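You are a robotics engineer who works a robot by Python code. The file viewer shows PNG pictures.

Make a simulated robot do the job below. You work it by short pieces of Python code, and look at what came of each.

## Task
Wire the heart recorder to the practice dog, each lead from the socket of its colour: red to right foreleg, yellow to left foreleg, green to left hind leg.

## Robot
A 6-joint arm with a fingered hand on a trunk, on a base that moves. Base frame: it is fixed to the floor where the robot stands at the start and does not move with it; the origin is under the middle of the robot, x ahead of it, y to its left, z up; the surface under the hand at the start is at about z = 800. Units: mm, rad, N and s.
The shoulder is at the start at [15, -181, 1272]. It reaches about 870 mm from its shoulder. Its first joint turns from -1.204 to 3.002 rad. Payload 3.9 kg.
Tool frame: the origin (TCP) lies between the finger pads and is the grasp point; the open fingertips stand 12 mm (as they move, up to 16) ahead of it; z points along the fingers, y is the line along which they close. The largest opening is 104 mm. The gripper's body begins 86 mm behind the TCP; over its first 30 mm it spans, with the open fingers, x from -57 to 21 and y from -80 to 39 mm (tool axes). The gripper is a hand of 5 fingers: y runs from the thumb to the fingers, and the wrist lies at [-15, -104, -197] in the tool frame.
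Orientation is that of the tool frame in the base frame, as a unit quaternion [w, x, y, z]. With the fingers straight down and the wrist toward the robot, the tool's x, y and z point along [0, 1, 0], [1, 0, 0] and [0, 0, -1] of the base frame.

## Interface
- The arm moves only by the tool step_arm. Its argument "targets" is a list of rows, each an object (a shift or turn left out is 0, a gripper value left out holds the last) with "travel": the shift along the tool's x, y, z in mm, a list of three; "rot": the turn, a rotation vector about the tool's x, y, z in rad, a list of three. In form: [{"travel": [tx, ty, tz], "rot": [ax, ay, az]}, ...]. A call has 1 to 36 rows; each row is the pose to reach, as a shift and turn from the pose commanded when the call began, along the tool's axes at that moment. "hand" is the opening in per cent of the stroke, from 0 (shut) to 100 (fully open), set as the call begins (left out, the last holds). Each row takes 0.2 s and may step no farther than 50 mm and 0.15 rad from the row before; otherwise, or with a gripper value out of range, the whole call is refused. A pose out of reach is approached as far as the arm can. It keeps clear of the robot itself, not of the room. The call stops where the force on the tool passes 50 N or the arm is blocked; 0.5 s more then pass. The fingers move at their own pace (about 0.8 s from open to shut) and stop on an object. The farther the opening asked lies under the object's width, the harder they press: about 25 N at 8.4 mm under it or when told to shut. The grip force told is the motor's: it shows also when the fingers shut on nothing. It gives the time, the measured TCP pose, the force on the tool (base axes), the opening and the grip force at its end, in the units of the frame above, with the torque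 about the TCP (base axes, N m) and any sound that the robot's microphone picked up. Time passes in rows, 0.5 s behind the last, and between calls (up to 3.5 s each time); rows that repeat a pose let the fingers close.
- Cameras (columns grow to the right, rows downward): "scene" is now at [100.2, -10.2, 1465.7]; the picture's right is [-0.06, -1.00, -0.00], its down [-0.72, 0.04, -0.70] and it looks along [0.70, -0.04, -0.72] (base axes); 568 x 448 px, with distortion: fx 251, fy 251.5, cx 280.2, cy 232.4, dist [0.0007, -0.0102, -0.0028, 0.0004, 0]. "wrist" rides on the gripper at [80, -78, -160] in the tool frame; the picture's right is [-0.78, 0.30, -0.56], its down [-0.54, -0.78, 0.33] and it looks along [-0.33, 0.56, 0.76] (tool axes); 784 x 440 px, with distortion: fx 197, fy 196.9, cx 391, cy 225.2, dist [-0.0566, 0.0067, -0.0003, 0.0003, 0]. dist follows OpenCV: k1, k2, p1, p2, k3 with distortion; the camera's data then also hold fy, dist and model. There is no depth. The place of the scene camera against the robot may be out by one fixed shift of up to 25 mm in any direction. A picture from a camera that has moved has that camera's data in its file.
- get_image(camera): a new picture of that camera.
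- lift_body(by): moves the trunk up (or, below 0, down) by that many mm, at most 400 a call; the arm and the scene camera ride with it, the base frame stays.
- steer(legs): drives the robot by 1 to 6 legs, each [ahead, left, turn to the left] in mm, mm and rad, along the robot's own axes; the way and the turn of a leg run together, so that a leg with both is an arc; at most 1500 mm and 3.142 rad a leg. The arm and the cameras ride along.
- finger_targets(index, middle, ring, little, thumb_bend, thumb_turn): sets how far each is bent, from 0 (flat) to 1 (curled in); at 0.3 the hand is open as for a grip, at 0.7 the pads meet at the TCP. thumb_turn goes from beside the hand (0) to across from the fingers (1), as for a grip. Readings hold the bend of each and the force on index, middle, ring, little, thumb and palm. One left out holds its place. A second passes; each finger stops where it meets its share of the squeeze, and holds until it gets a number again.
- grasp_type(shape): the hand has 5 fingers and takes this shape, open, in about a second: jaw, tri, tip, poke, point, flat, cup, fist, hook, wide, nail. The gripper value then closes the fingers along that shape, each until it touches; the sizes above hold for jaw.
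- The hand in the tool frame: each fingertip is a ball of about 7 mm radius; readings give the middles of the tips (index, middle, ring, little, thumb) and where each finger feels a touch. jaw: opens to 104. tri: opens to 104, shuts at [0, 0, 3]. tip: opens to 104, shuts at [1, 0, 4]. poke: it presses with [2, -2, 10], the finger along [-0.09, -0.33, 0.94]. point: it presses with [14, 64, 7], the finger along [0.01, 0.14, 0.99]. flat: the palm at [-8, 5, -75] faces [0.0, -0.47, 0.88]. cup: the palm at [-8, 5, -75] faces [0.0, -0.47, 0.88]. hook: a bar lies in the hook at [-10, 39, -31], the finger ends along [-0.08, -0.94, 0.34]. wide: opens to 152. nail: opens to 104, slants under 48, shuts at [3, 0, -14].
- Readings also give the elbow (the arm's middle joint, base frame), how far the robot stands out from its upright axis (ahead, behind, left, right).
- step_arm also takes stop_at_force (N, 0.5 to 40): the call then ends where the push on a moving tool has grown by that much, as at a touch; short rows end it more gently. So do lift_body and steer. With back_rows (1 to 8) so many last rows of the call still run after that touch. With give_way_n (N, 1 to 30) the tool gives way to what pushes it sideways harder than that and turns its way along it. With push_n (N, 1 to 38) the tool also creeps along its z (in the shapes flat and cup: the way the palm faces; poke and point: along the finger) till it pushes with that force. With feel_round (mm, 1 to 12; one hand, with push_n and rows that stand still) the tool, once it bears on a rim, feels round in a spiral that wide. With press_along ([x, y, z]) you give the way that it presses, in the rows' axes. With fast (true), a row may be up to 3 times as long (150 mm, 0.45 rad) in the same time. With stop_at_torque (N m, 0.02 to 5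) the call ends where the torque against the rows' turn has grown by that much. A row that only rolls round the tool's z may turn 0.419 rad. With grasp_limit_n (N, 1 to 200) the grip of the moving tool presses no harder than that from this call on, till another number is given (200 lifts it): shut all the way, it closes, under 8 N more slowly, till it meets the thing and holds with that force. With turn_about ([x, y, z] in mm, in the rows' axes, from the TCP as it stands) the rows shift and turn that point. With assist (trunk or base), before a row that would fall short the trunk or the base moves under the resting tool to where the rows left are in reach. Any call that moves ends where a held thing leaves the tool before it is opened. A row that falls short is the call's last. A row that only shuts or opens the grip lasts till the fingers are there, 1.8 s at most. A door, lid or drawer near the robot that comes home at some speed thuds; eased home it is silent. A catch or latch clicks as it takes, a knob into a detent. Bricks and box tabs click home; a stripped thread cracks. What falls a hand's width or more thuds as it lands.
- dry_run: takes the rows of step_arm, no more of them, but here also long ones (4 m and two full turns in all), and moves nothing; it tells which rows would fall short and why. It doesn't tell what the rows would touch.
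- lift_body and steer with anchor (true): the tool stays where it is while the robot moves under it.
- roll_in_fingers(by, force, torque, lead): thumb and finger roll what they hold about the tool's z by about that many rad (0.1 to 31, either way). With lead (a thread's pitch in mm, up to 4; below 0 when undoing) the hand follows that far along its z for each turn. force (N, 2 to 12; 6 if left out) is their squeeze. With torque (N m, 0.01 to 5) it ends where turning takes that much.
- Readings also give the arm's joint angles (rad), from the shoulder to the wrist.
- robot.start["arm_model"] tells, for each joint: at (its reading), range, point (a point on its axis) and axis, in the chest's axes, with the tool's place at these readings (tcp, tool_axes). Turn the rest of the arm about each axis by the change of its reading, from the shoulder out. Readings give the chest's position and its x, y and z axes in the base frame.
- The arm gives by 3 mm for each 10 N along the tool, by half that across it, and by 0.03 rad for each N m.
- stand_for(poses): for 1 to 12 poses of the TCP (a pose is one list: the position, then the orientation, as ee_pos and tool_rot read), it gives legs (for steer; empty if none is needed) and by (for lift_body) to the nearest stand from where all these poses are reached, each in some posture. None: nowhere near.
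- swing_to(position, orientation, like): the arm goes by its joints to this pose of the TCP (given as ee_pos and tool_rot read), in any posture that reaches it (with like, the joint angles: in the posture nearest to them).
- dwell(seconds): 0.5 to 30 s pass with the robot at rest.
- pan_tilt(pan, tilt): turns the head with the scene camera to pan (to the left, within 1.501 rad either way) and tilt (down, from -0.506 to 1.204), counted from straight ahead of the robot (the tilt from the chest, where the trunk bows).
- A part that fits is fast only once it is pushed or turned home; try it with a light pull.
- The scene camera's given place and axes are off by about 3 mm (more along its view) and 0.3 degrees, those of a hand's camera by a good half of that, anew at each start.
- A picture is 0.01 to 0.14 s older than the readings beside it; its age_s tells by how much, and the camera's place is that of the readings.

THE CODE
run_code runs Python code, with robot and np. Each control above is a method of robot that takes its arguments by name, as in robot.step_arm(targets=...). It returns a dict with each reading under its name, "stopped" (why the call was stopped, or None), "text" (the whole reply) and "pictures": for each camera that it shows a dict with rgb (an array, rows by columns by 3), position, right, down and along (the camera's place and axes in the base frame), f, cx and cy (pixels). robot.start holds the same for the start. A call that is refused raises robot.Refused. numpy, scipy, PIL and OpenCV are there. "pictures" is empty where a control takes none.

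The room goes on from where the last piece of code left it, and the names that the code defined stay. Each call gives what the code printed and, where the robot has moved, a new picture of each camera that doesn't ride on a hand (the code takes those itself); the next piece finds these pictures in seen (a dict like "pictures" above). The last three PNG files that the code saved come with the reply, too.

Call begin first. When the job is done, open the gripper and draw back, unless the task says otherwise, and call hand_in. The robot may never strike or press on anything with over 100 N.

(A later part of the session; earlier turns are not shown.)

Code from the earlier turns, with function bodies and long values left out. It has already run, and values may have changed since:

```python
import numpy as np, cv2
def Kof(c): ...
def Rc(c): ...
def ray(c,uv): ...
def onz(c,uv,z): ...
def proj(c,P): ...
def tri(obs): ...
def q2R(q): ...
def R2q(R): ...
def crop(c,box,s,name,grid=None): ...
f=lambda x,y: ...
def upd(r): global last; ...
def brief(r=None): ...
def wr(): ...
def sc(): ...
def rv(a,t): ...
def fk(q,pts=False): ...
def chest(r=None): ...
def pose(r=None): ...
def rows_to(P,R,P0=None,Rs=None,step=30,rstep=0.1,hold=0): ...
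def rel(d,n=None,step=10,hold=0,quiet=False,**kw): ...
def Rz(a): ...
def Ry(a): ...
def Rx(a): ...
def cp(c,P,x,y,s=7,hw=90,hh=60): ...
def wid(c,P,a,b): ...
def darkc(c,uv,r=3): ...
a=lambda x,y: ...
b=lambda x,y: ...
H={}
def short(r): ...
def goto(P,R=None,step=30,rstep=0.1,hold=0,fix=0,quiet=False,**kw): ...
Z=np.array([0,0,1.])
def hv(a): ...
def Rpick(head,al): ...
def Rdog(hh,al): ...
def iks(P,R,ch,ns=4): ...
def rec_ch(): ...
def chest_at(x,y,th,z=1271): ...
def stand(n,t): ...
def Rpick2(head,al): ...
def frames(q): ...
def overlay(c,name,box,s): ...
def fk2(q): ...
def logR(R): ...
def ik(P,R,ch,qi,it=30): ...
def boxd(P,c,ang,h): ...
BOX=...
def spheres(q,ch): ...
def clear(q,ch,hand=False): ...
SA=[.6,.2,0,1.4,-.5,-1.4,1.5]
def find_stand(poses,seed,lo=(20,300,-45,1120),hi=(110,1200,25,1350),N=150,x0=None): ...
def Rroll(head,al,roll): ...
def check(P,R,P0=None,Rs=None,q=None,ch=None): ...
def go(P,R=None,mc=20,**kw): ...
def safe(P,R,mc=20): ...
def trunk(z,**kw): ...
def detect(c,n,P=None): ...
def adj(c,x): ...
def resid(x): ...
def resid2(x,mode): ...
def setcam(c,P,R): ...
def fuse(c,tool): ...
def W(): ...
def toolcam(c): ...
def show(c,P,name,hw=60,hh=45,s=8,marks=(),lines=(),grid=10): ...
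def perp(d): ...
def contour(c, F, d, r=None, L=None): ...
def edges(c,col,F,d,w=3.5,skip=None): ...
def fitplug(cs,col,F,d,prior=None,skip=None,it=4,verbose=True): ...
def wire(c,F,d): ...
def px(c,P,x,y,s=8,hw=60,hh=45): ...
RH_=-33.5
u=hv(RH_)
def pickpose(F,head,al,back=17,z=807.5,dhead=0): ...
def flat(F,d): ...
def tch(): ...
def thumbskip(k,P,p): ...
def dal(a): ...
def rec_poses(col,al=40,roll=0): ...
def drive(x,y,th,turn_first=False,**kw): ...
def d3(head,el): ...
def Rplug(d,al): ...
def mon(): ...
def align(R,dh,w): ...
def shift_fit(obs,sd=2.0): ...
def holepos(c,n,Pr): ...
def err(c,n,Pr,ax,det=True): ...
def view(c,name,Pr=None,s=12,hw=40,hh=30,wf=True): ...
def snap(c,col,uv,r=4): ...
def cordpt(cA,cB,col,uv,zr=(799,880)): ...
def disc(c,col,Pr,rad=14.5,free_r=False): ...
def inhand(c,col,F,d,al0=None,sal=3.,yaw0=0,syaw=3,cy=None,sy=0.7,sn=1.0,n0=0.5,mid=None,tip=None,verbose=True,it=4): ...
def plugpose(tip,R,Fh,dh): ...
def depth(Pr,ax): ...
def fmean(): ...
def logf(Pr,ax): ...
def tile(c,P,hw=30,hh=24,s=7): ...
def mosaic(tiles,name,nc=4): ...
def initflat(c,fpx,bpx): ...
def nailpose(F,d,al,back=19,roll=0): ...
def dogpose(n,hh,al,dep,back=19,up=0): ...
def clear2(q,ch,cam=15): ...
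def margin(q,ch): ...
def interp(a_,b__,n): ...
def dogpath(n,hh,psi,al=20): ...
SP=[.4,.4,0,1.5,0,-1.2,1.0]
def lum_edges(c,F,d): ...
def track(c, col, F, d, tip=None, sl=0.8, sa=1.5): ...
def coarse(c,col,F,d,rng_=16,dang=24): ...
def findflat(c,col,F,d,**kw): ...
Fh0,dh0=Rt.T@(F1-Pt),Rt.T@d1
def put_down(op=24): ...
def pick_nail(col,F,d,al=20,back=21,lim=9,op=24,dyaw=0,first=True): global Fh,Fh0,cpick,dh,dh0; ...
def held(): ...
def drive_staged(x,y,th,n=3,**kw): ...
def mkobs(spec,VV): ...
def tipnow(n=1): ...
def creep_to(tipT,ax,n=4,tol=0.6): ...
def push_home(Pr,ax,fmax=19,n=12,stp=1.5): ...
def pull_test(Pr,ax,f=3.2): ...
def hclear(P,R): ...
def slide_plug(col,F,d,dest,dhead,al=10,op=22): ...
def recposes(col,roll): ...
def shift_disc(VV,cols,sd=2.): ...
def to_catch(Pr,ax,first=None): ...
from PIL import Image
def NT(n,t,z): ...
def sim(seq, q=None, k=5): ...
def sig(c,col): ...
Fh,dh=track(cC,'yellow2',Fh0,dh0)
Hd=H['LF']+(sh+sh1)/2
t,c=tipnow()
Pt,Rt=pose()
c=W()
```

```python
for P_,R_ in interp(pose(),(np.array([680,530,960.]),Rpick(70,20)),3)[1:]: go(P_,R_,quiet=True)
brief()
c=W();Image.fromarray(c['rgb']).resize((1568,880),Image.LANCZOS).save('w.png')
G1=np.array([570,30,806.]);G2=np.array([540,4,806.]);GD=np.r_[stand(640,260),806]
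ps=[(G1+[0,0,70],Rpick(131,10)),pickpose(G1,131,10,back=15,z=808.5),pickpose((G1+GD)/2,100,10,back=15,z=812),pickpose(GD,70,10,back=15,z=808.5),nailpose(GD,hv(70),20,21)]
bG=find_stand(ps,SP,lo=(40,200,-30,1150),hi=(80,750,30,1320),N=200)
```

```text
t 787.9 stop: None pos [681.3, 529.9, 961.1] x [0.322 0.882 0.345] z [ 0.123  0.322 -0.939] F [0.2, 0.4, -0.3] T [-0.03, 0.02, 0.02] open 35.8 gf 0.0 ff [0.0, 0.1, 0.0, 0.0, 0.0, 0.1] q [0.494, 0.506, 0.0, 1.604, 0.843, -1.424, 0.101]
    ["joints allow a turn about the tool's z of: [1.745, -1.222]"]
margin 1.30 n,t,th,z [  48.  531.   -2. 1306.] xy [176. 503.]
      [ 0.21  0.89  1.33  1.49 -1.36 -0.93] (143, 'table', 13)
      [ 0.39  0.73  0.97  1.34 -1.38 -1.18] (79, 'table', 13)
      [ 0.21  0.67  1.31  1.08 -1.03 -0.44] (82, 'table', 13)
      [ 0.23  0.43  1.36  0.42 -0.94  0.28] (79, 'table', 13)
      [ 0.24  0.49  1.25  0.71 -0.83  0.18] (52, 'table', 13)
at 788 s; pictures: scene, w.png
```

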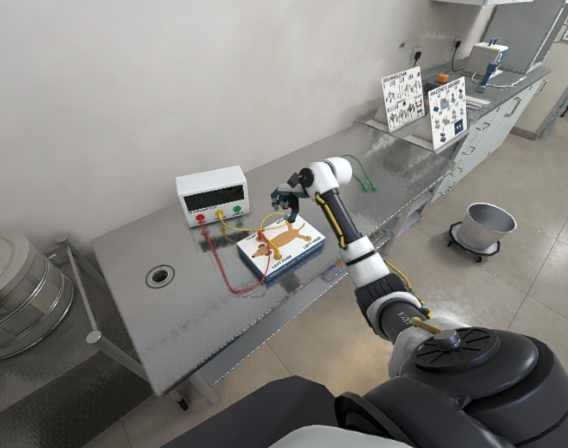

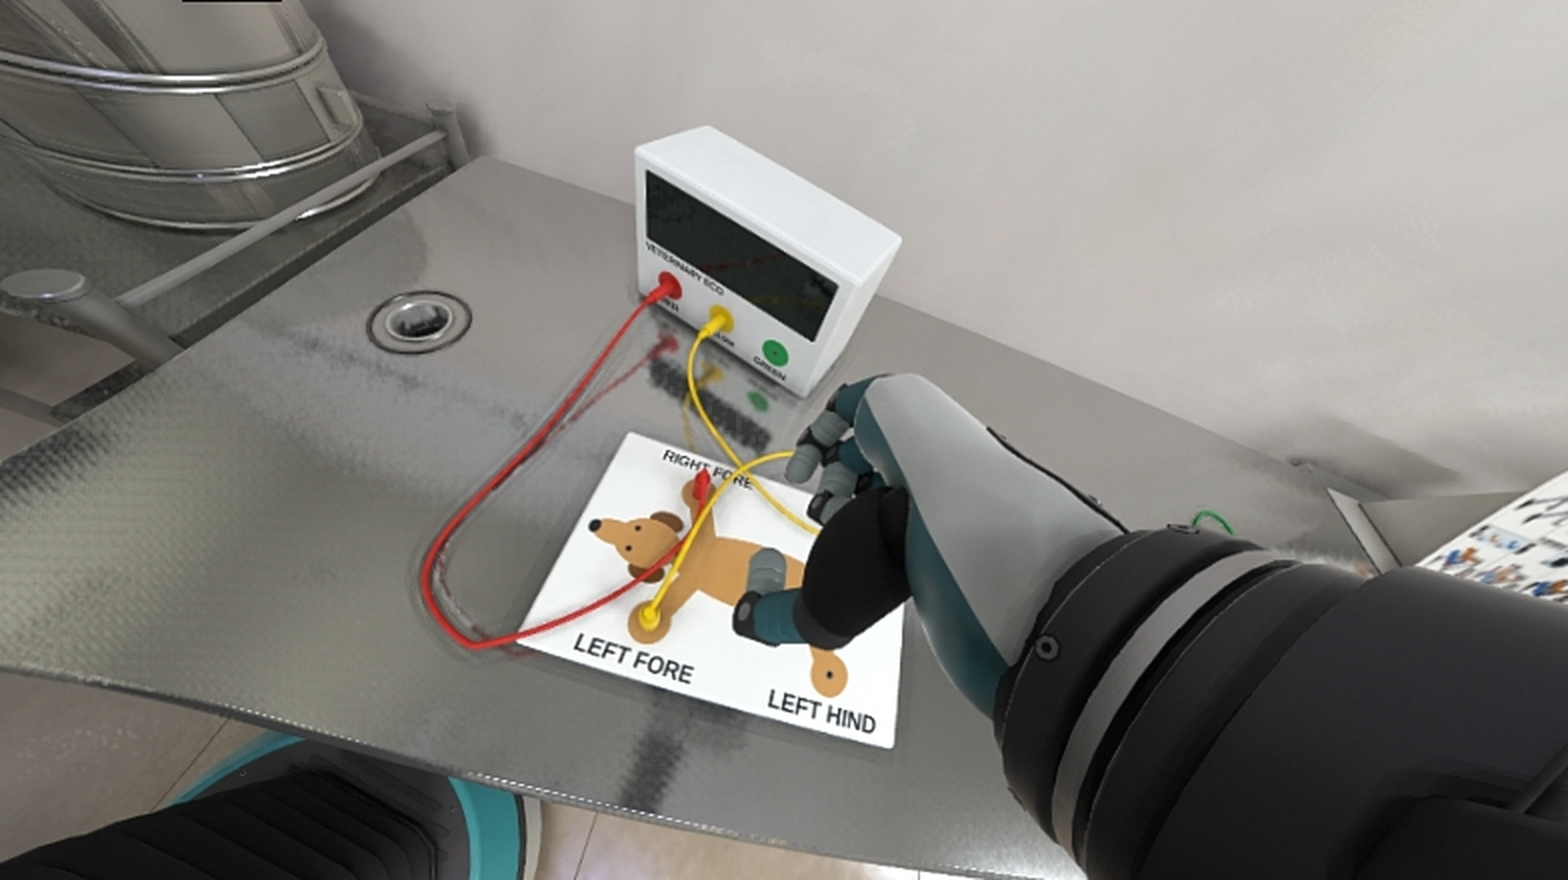

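```python
drive_staged(*stand(52,531),-2,n=3)
trunk(1300)
go([620,60,900],Rpick(100,10),quiet=True)
go([570,20,870],Rpick(128,10),hold=2)
c=W();Image.fromarray(c['rgb']).resize((1568,880),Image.LANCZOS).save('w.png')
show(c,G1,'v1.png',hw=70,hh=50,s=8,marks=[G1,G2]);
```

```text
base [182.7, 503.0, -0.023] n 54 [736.2, 168.2, 960.7] None False None
chest [158.7, 498.9, 1298.3] [737.2, 168.3, 981.4] None False
t 798.6 stop: None pos [572.5, 22.3, 869.6] x [-0.613  0.77   0.179] z [-0.104  0.146 -0.984] F [0.3, 0.0, -0.2] T [-0.02, -0.02, -0.01] open 35.8 gf 0.1 ff [0.1, 0.0, 0.1, 0.1, 0.1, 0.1] q [0.093, 0.983, 0.0, 1.405, 1.585, -1.251, -0.876]
    ['mean force: [-0.24, -0.11, -0.32]', "joints allow a turn about the tool's z of: [2.618, -0.873]"]
at 799 s; pictures: scene, w.png, v1.png
```

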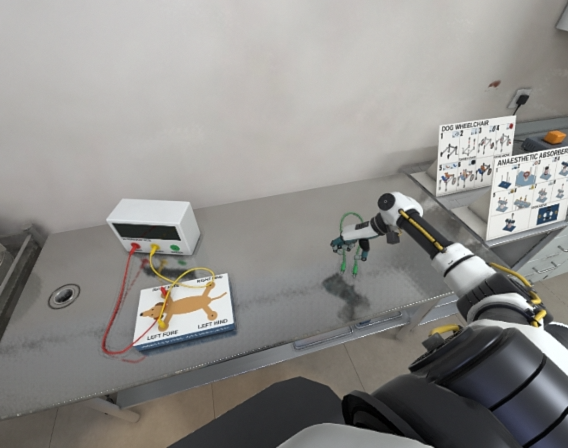

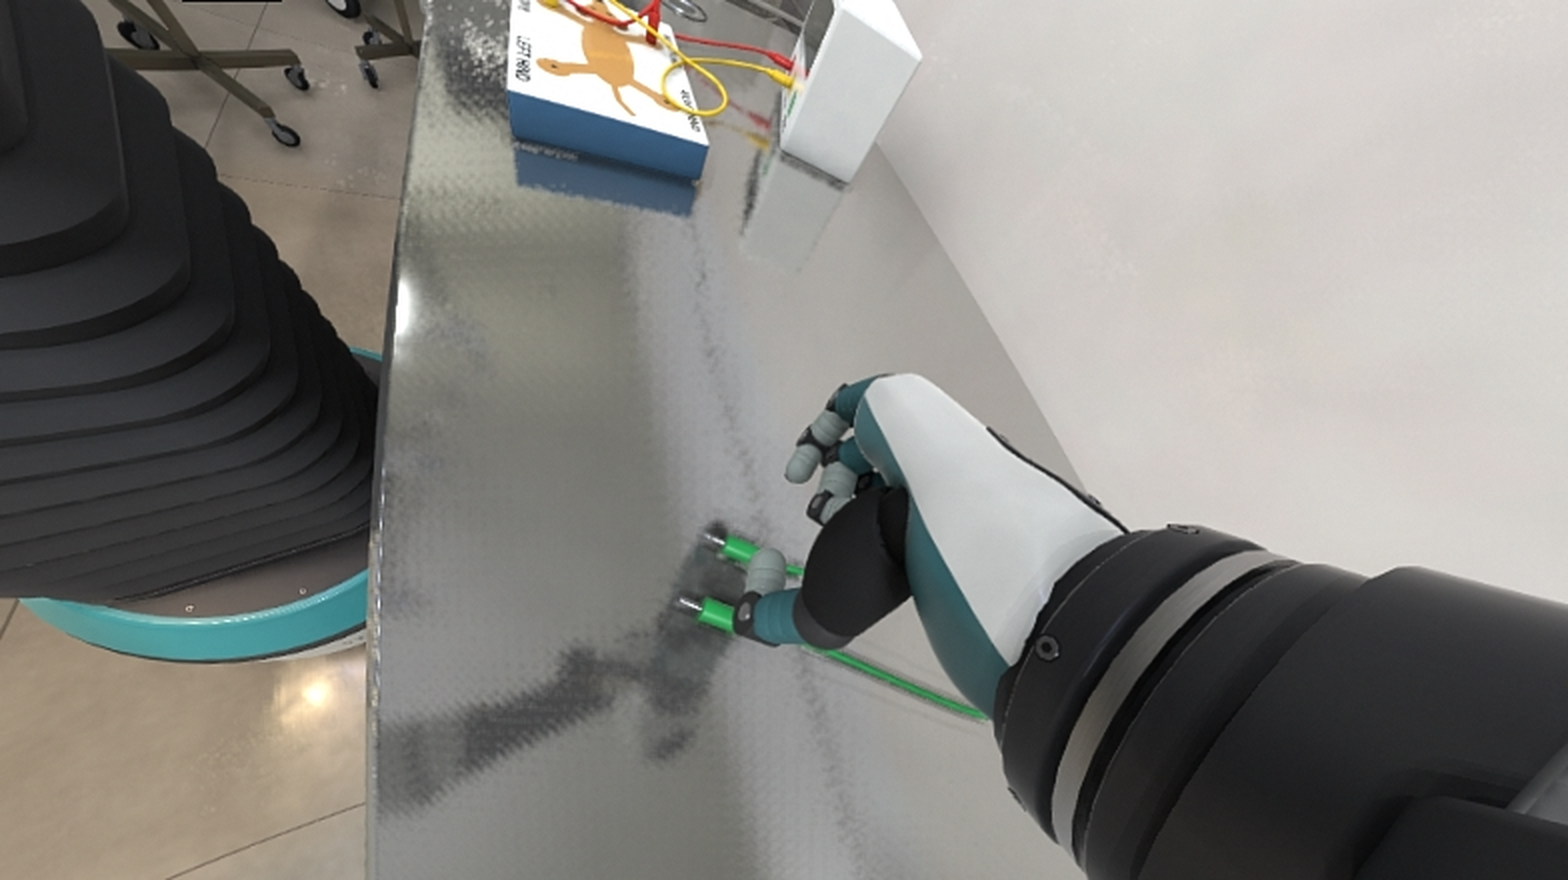

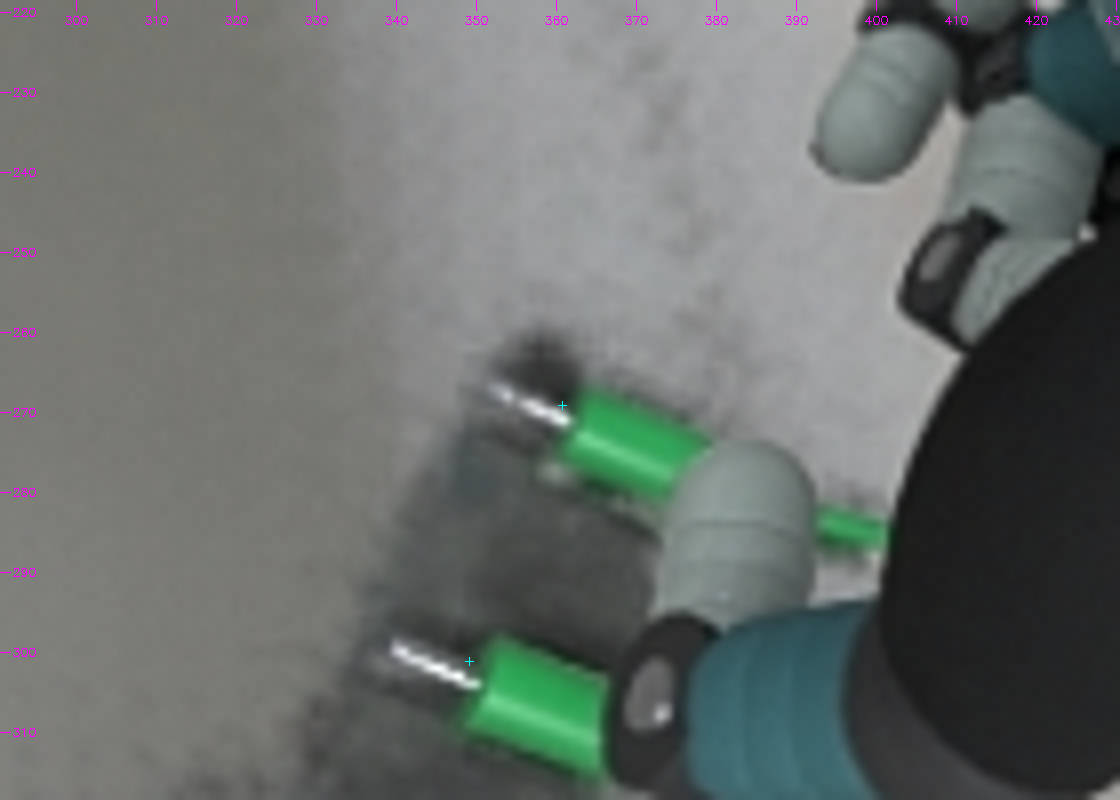

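```python
F=onz(c,(362,271.5),806);d=hv(131);print(F,onz(c,(350.5,304.3),806))
F,d=slide_plug('green',F,d,GD[:2],70)
c=W();F,d=findflat(c,'green',F,d);show(c,F-14*d,'v1.png',hw=60,hh=40,s=8,lines=wire(c,F,d)[:4]);
```

```text
[570.032  26.851 806.   ] [539.758   0.275 806.   ]
fit F [570.445  27.52  805.984] d [-0.659  0.752  0.   ] head 131.2 elev 0.0 n [17] rms 0.08 bias -0.26
t 811.0 open 3.8 gf 6.1 ff 6.0 6.8 I [0.3, 9.8, 4.7] [0.6, 6.8, 6.0] T [-0.3, -10.6, 3.1] [0.3, -7.0, 3.7] 
t 815.9 open 4.5 gf 6.3 ff 5.5 5.7 I [0.3, 9.8, 4.7] [0.9, 6.8, 6.1] T [1.6, -10.8, 2.7] [1.4, -5.6, 5.0] 
down [678.1, 83.0, 813.7] stopped in row 5: the force on
fit F [681.501 100.267 805.984] d [0.178 0.984 0.001] head 79.7 elev 0.0 n [18] rms 0.09 bias -0.31
at 821 s; pictures: scene, v0.png, v1.png
```

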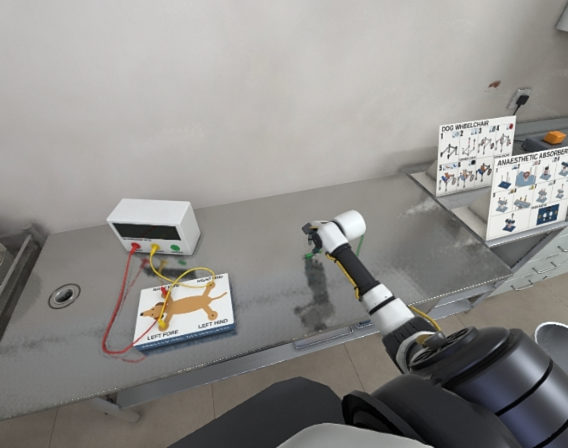

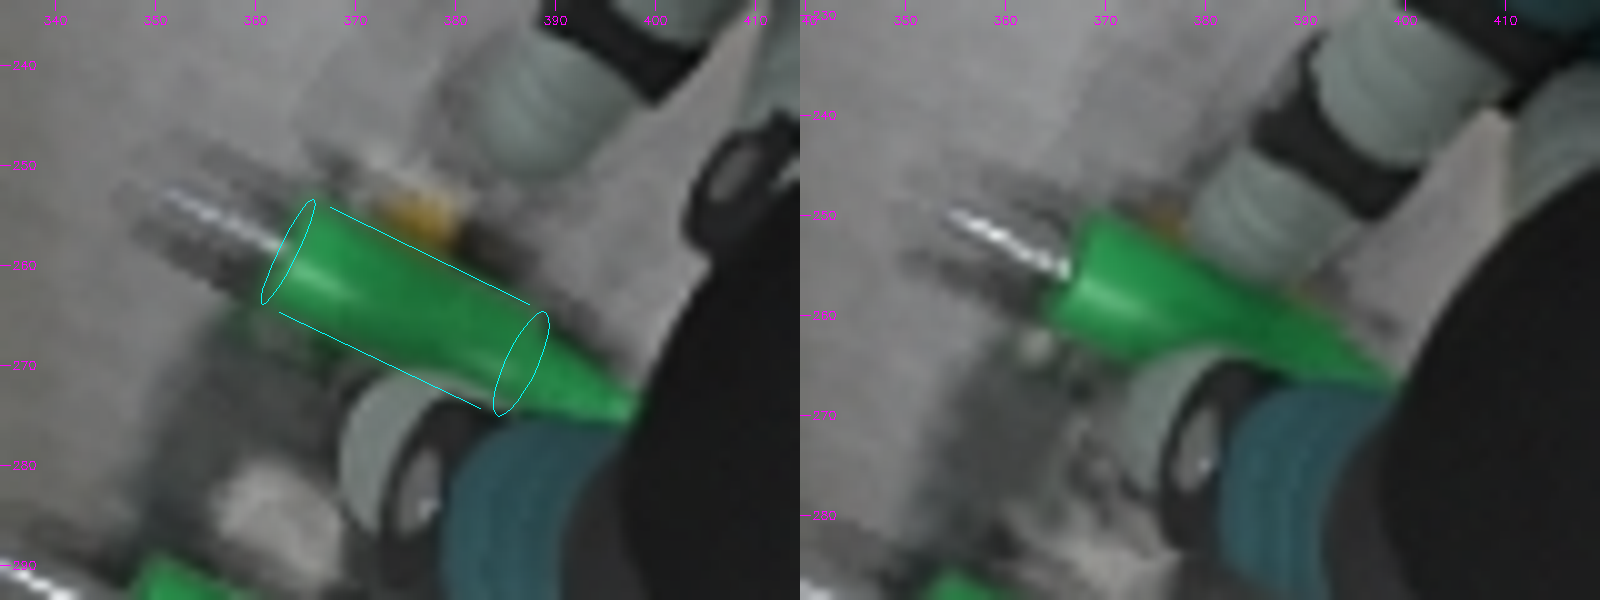

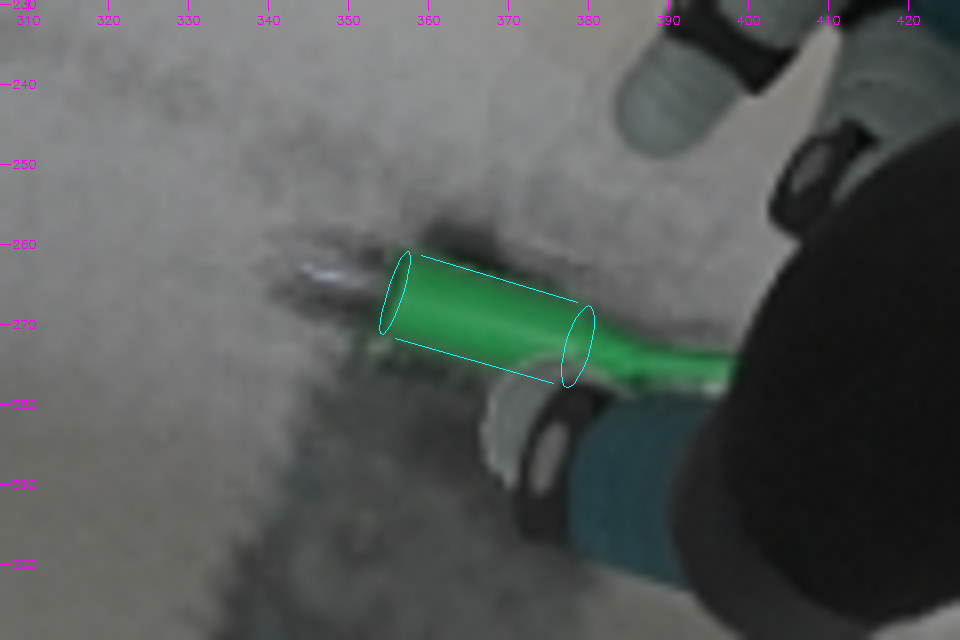

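```python
Pp,Rp=nailpose(F,d,20,20);w_,e_,q_,dq_=check(Pp,Rp);print(w_,e_,q_.round(2),margin(q_,chest()))
c=pick_nail('green',F,d,dyaw=3,back=20,op=24)
```

```text
(52, 'table', 13) 7.690488336717354e-06 [ 0.23  0.55  0.    1.28  0.89 -0.89 -0.01] 1.3
fit F [681.469 102.342 805.976] d [0.127 0.992 0.   ] head 82.7 elev 0.0 n [19] rms 0.21 bias -0.52
fit F [682.006 101.786 805.972] d [ 0.174  0.985 -0.   ] head 80.0 elev -0.0 n [19] rms 0.11 bias -0.48
fit F [681.338 102.309 805.973] d [0.173 0.985 0.   ] head 80.0 elev 0.0 n [19] rms 0.10 bias -0.45
t 835.2 open 6.7 gf 5.0 ff 5.8 5.8 I [4.2, 9.2, -13.6] [2.9, 6.1, -12.2] T [3.4, -13.2, -14.9] [1.6, -8.0, -13.9] 
t 836.5 open 7.5 gf 9.0 ff 6.5 7.7 I [4.2, 9.2, -13.6] [3.8, 4.6, -12.5] T [3.0, -12.7, -17.0] [1.3, -8.2, -14.6] 
tip centres above plug axis 3.2
fit F [679.855 102.97  805.971] d [0.107 0.994 0.   ] head 83.9 elev 0.0 n [15] rms 0.12 bias -0.51
in hand [22.414 -2.101 -4.969] alpha 20.1 yaw -0.8
t 837.6 open 6.6 gf 4.1 ff 4.4 4.3 I [3.4, 10.3, -13.2] [3.1, 5.0, -13.2] T [2.7, -12.2, -15.4] [2.5, -7.1, -14.2] 
track F [22.344 -2.283 -4.805] alpha 20.1 yaw -0.6 tip moved [-0.1 -0.1  0.2] pts 17
at 838 s; pictures: scene, v0.png
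```

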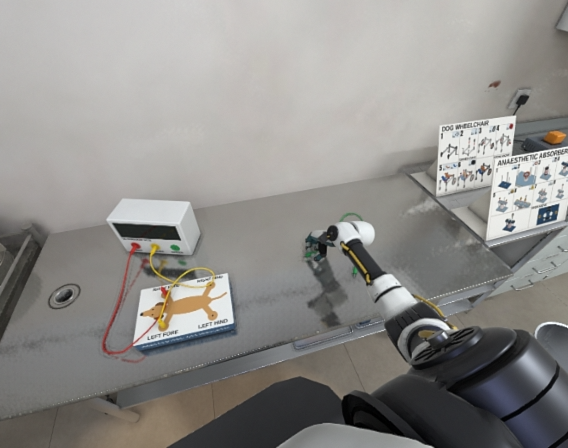

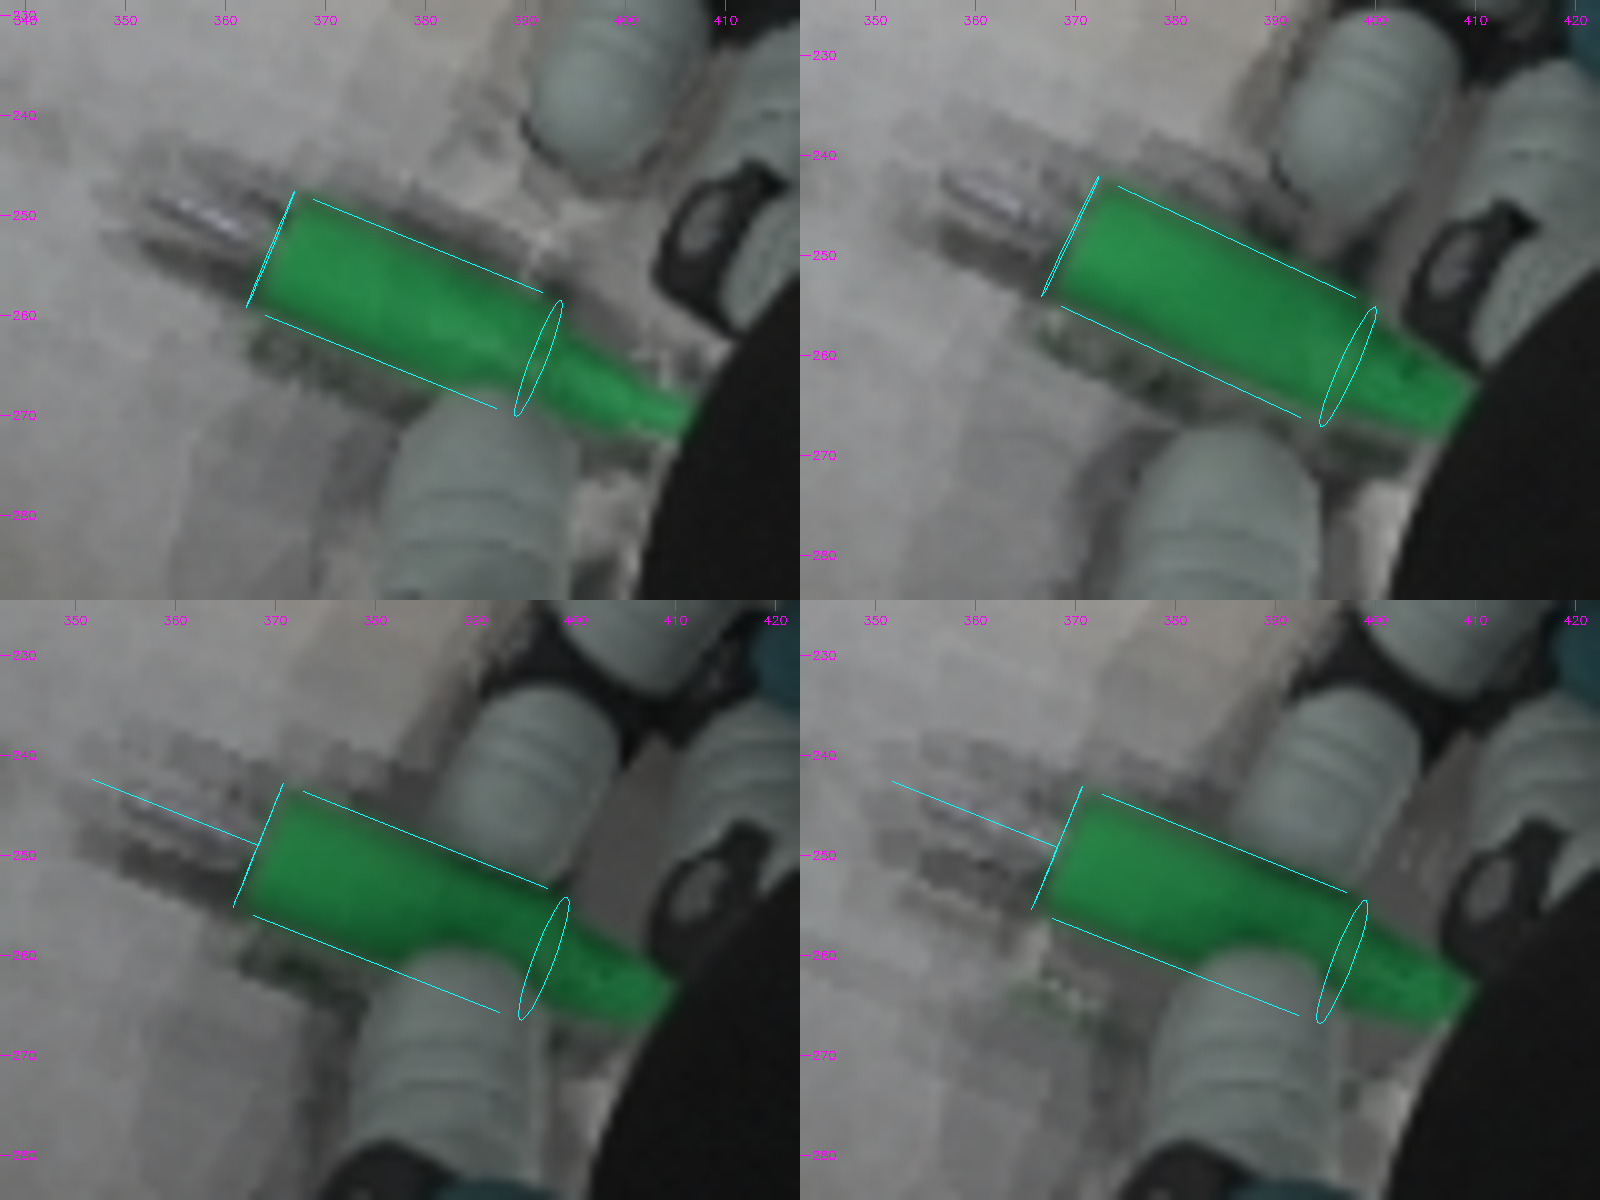

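```python
rel([0,0,35],step=8,quiet=True);mon();held()
go([740,170,855],Rpick(50,20),step=10,rstep=0.06,quiet=True,hold=2);mon();held()
cA=W();Fh,dh=track(cA,'green',Fh0,dh0);Image.fromarray(cA['rgb']).resize((1568,880),Image.LANCZOS).save('w.png')
sA=sc()
for P_,R_ in recposes('green',20): print(P_,hclear(P_,R_))
bR=find_stand(recposes('green',20),SA,lo=(45,750,-20,1150),hi=(75,1100,25,1300),N=150,x0=(65,960,6,1210))
```

```text
t 838.9 open 6.6 gf 4.5 ff 4.3 4.1 I [3.4, 10.3, -13.2] [2.0, 5.1, -13.1] T [3.1, -12.6, -16.6] [1.2, -6.9, -14.0] 
t 841.8 open 6.2 gf 3.7 ff 3.5 3.5 I [3.7, 9.5, -13.0] [3.3, 3.3, -12.7] T [2.7, -14.2, -16.1] [2.3, -8.1, -13.9] 
track F [22.255 -2.835 -4.596] alpha 20.1 yaw -0.6 tip moved [-0.2 -0.7  0.4] pts 17
[835.724 543.963 830.683] {'table': (24, 1), 'rec': (82, 10), 'dog': (-6, 8), 'pRF': (1, 14), 'pR': (113, 11), 'pY': (60, 10), 'pLF': (91, 9)}
[899.099 502.016 830.683] {'table': (24, 1), 'rec': (6, 10), 'dog': (41, 9), 'pRF': (70, 9), 'pR': (97, 11), 'pY': (28, 11), 'pLF': (166, 9)}
margin 0.68 n,t,th,z [  58. 1069.   11. 1274.] xy [ 319. 1023.]
      [ 0.22  0.64  1.39  0.2  -1.6   2.4 ] (29, 'pRF', 13)
      [ 0.58  0.58  0.86  0.08 -1.39  2.2 ] (27, 'rec', 13)
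at 842 s; pictures: scene, w.png
```

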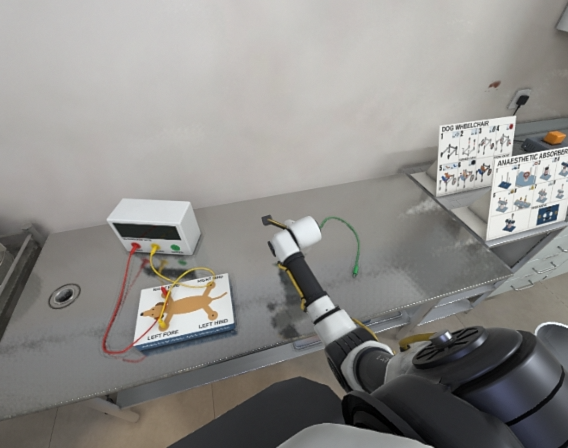

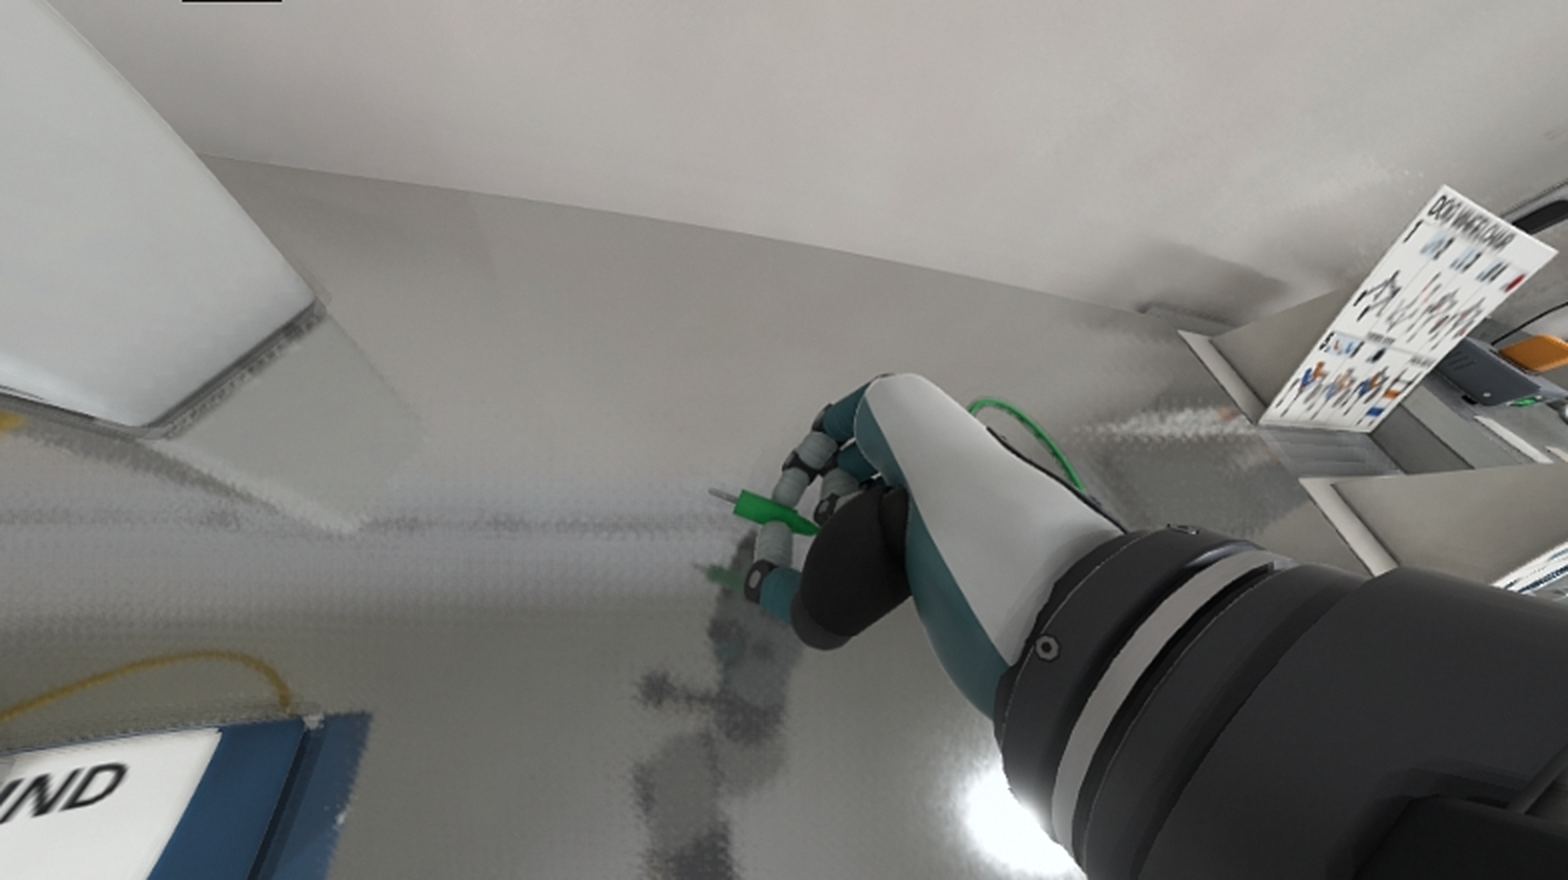

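```python
Pn,Rn=pose()
Rg=align(Rroll(RH_,20,20),dh,u)
for roll in (10,20,30):
    Rg_=align(Rroll(RH_,20,roll),dh,u)
    for g in (40,25,-16): print(roll,g,hclear(plugpose(H['green']-g*u,Rg_,Fh,dh),Rg_))
B1=np.array([800,270,870.]);B2=np.array([820,400,905.]);B3=plugpose(H['green']-30*u+65*Z,Rg,Fh,dh);B4=plugpose(H['green']-25*u,Rg,Fh,dh);B5=plugpose(H['green']+16*u,Rg,Fh,dh)
seq=[(54,533,-1,1298,Pn,Rn),(54,533,-1,1250,Pn,Rn),(54,533,-1,1250,B1,Rpick(25,20)),(58,780,5,1250,B1,Rpick(25,20)),(58,780,5,1250,B2,Rpick(0,20)),(60,1010,8,1250,B2,Rpick(0,20)),(60,1010,8,1250,B3,Rg),(60,1010,8,1250,B4,Rg),(60,1010,8,1250,B5,Rg)]
sim(seq);
```

```text
10 40 {'table': (28, 1), 'rec': (62, 10), 'dog': (9, 8), 'pRF': (15, 9), 'pR': (103, 11), 'pY': (44, 11), 'pLF': (111, 9)}
10 25 {'table': (28, 1), 'rec': (47, 10), 'dog': (22, 9), 'pRF': (29, 9), 'pR': (98, 11), 'pY': (34, 11), 'pLF': (126, 9)}
10 -16 {'table': (28, 1), 'rec': (6, 10), 'dog': (47, 9), 'pRF': (70, 9), 'pR': (94, 12), 'pY': (26, 11), 'pLF': (166, 9)}
20 40 {'table': (24, 1), 'rec': (62, 10), 'dog': (8, 8), 'pRF': (16, 9), 'pR': (104, 11), 'pY': (45, 11), 'pLF': (110, 9)}
20 25 {'table': (24, 1), 'rec': (47, 10), 'dog': (13, 9), 'pRF': (30, 9), 'pR': (100, 11), 'pY': (36, 11), 'pLF': (125, 9)}
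20 -16 {'table': (24, 1), 'rec': (6, 10), 'dog': (41, 9), 'pRF': (70, 9), 'pR': (97, 11), 'pY': (28, 11), 'pLF': (166, 9)}
30 40 {'table': (19, 1), 'rec': (62, 10), 'dog': (0, 7), 'pRF': (18, 9), 'pR': (107, 11), 'pY': (45, 10), 'pLF': (110, 9)}
30 25 {'table': (19, 1), 'rec': (47, 10), 'dog': (5, 9), 'pRF': (31, 9), 'pR': (103, 11), 'pY': (38, 10), 'pLF': (125, 9)}
30 -16 {'table': (19, 1), 'rec': (6, 10), 'dog': (37, 9), 'pRF': (71, 9), 'pR': (100, 11), 'pY': (32, 11), 'pLF': (166, 9)}
(54, 533, -1, 1250) [739. 171. 853.] m 0.61 e 0.0009 [ 0.32  0.23  1.62  0.04 -1.21  0.81] (112, 'table', 13)
(54, 533, -1, 1250) [800. 270. 870.] m -0.83 e 0.0001 [ 0.55 -0.16  1.29 -0.62 -1.26  1.3 ] (114, 'dog', 13)
(58, 780, 5, 1250) [800. 270. 870.] m -0.83 e 0.0004 [ 0.23  0.62  1.54  0.1  -1.23  1.37] (114, 'dog', 13)
(58, 780, 5, 1250) [820. 400. 905.] m 0.34 e 0.0004 [ 0.49  0.13  1.48 -0.54 -1.63  1.62] (87, 'rec', 13)
(60, 1010, 8, 1250) [820. 400. 905.] m 0.34 e 0.0003 [ 0.12  0.89  1.54  0.2  -1.41  1.84] (87, 'rec', 13)
(60, 1010, 8, 1250) [861. 527. 896.] m 0.53 e 0.0003 [ 0.49  0.5   1.43  0.04 -1.85  2.27] (83, 'rec', 13)
(60, 1010, 8, 1250) [865. 525. 831.] m 0.53 e 0.0000 [ 0.46  0.45  1.27 -0.   -1.66  2.29] (48, 'pRF', 13)
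(60, 1010, 8, 1250) [899. 502. 831.] m 0.68 e 0.0000 [ 0.62  0.45  1.   -0.04 -1.54  2.23] (27, 'rec', 13)
at 842 s; pictures: none, as the robot has not moved
```

```python
seq=[(54,533,-1,1298,Pn,Rn),(58,720,3,1298,Pn,Rn),(58,720,3,1255,Pn,Rn),(58,720,3,1255,B1,Rpick(25,20)),(58,880,6,1255,B1,Rpick(25,20)),(58,880,6,1255,B2,Rpick(0,20)),(60,1040,8,1255,B2,Rpick(0,20)),(60,1040,8,1255,B3,Rg),(60,1040,8,1255,B4,Rg),(60,1040,8,1255,B5,Rg)]
sim(seq);
drive_staged(*stand(58,720),3,n=1,anchor=True);trunk(1255,anchor=True);mon();held()
go(B1,Rpick(25,20),step=10,rstep=0.06,quiet=True);mon();held()
drive_staged(*stand(58,880),6,n=1,anchor=True);mon();held()
go([815,370,900],Rpick(8,20),step=10,rstep=0.06,quiet=True,hold=2);mon();held()
cA=W();Fh,dh=track(cA,'green',Fh0,dh0);Image.fromarray(cA['rgb']).resize((1568,880),Image.LANCZOS).save('w.png')
```

```text
(58, 720, 3, 1298) [739. 171. 853.] m 0.61 e 0.0006 [ 0.07  0.76  1.4   0.57 -0.8   0.83] (112, 'table', 13)
(58, 720, 3, 1255) [739. 171. 853.] m 1.71 e 0.0002 [ 0.03  0.87  1.53  0.61 -0.86  0.94] (112, 'table', 13)
(58, 720, 3, 1255) [800. 270. 870.] m 1.35 e 0.0002 [ 0.34  0.39  1.51 -0.1  -1.28  1.29] (114, 'dog', 13)
(58, 880, 6, 1255) [800. 270. 870.] m 1.35 e 0.0001 [ 0.11  0.88  1.4   0.36 -1.01  1.39] (114, 'dog', 13)
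(58, 880, 6, 1255) [820. 400. 905.] m 1.52 e 0.0005 [ 0.37  0.43  1.54 -0.25 -1.59  1.66] (87, 'rec', 13)
(60, 1040, 8, 1255) [820. 400. 905.] m 1.52 e 0.0001 [ 0.08  0.95  1.48  0.26 -1.33  1.84] (87, 'rec', 13)
(60, 1040, 8, 1255) [861. 527. 896.] m 0.72 e 0.0001 [ 0.45  0.57  1.41  0.11 -1.8   2.27] (83, 'rec', 13)
(60, 1040, 8, 1255) [865. 525. 831.] m 0.72 e 0.0000 [ 0.44  0.51  1.23  0.05 -1.61  2.28] (48, 'pRF', 13)
(60, 1040, 8, 1255) [899. 502. 831.] m 0.68 e 0.0000 [ 0.62  0.5   0.95  0.   -1.49  2.21] (27, 'rec', 13)
base [237.7, 684.7, 0.051] n 63 [740.4, 170.2, 854.1] None False None
chest [212.9, 679.7, 1256.4] [740.1, 170.4, 854.6] None False
t 848.6 open 6.6 gf 3.9 ff 4.1 3.9 I [3.2, 8.3, -12.8] [2.5, 3.7, -13.1] T [2.5, -12.4, -14.9] [2.9, -7.0, -14.4] 
t 851.5 open 6.6 gf 4.1 ff 4.0 3.9 I [3.2, 8.3, -12.8] [3.2, 3.8, -13.4] T [2.5, -12.4, -14.9] [1.2, -6.6, -14.6] 
base [269.3, 840.0, 0.107] n 55 [799.1, 271.1, 869.6] None False None
t 855.9 open 6.6 gf 4.1 ff 4.0 4.0 I [3.2, 8.3, -12.8] [2.9, 3.6, -13.7] T [2.5, -12.4, -14.9] [1.6, -6.6, -14.1] 
t 858.6 open 6.6 gf 4.5 ff 3.9 3.8 I [3.2, 8.3, -12.8] [2.8, 3.8, -13.5] T [2.5, -12.4, -14.9] [2.1, -7.3, -13.5] 
track F [21.792 -2.645 -4.86 ] alpha 20.2 yaw -0.8 tip moved [-0.6 -0.6  0.1] pts 17
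at 859 s; pictures: scene, w.png
```

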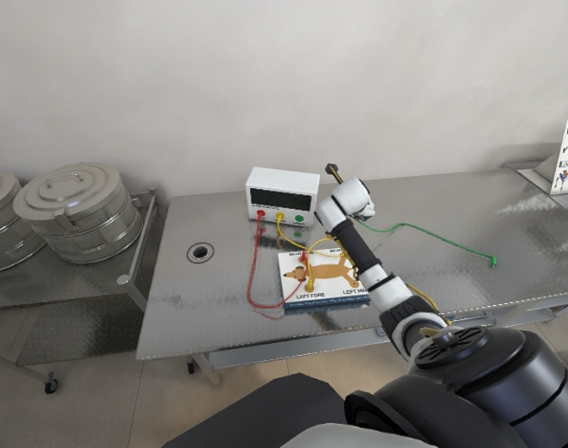

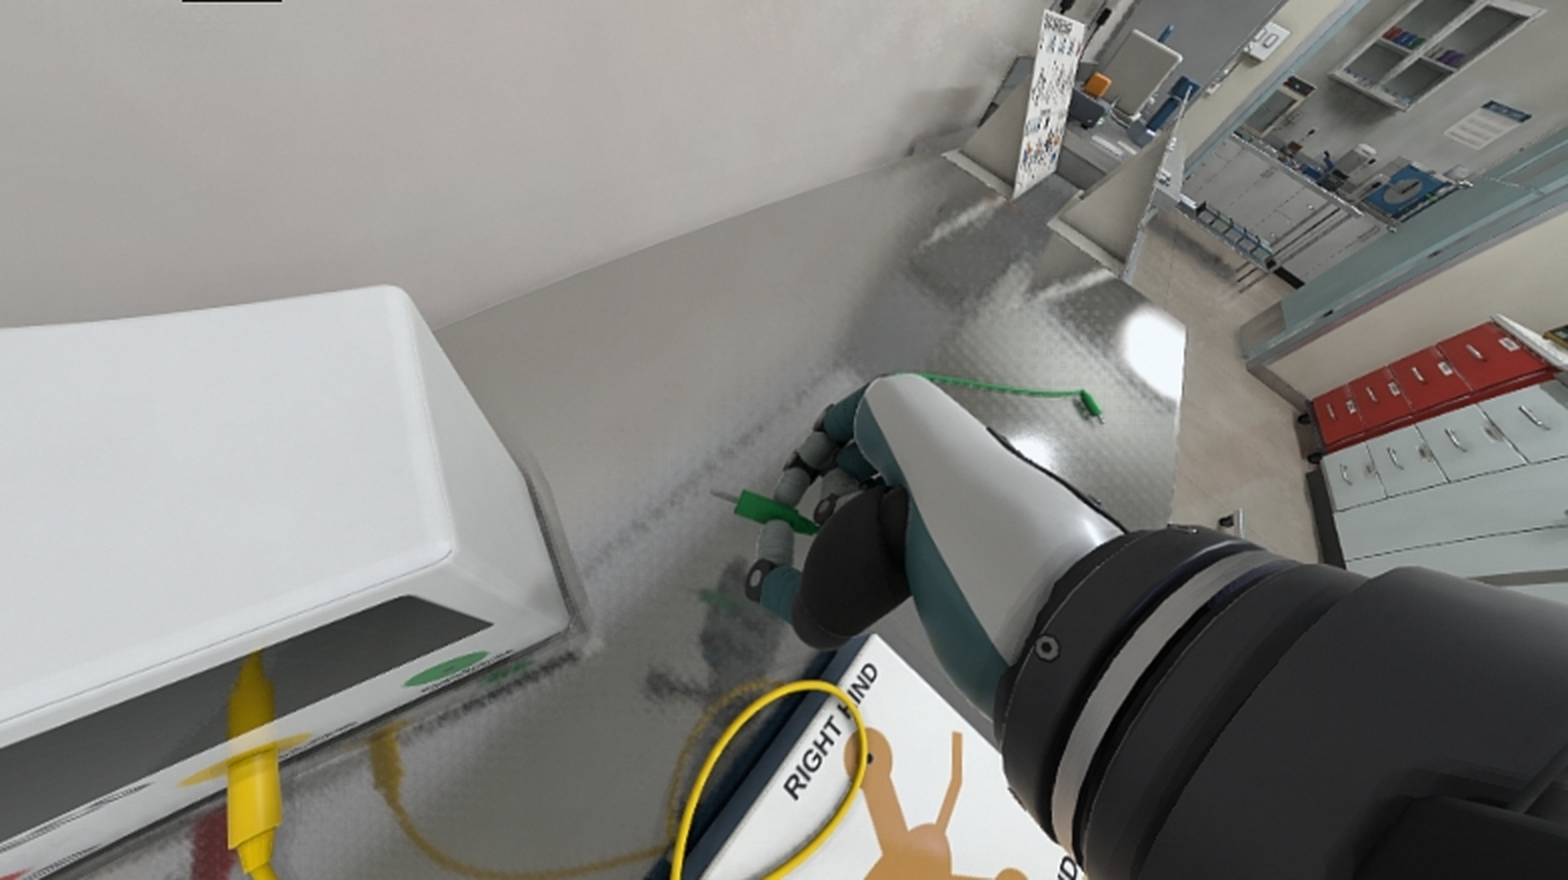

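```python
drive_staged(*stand(60,1040),8,n=1,anchor=True);mon();held()
go([835,480,915],Rroll(-15,20,10),step=10,rstep=0.06,quiet=True,hold=2);mon();held()
cB=W();Image.fromarray(cB['rgb']).resize((1568,880),Image.LANCZOS).save('w.png')
for uv in [(400,343),(375,355),(352,385),(341,420),(425,352),(432,380),(415,415)]:
    try: print(uv,cordpt(cA,cB,'yellow2',np.array(uv,float),zr=(799,900)))
    except Exception as e: print(uv,e)
```

```text
base [312.7, 997.4, 0.14] n 59 [816.5, 367.8, 899.3] None False None
t 862.9 open 6.8 gf 4.3 ff 3.6 3.5 I [3.6, 9.5, -13.5] [2.7, 4.2, -13.8] T [2.5, -12.4, -14.9] [3.3, -7.1, -14.3] 
t 865.9 open 6.8 gf 3.9 ff 3.8 3.6 I [5.0, 8.7, -13.5] [2.4, 3.6, -13.3] T [2.5, -12.4, -14.9] [2.9, -7.0, -14.4] 
(400, 343) (array([771.421, 424.173, 892.058]), 23, np.float64(12.9))
(375, 355) (array([782.558, 440.937, 872.204]), 12, np.float64(9.8))
(352, 385) (array([779.738, 474.506, 815.164]), 3, np.float64(11.1))
(341, 420) (array([774.545, 505.901, 808.076]), 1, np.float64(6.4))
(425, 352) (array([722.786, 412.559, 830.969]), 24, np.float64(25.7))
(432, 380) (array([693.91 , 433.104, 805.598]), 23, np.float64(11.8))
(415, 415) (array([722.129, 467.519, 851.092]), 29, np.float64(75.5))
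at 867 s; pictures: scene, w.png
```

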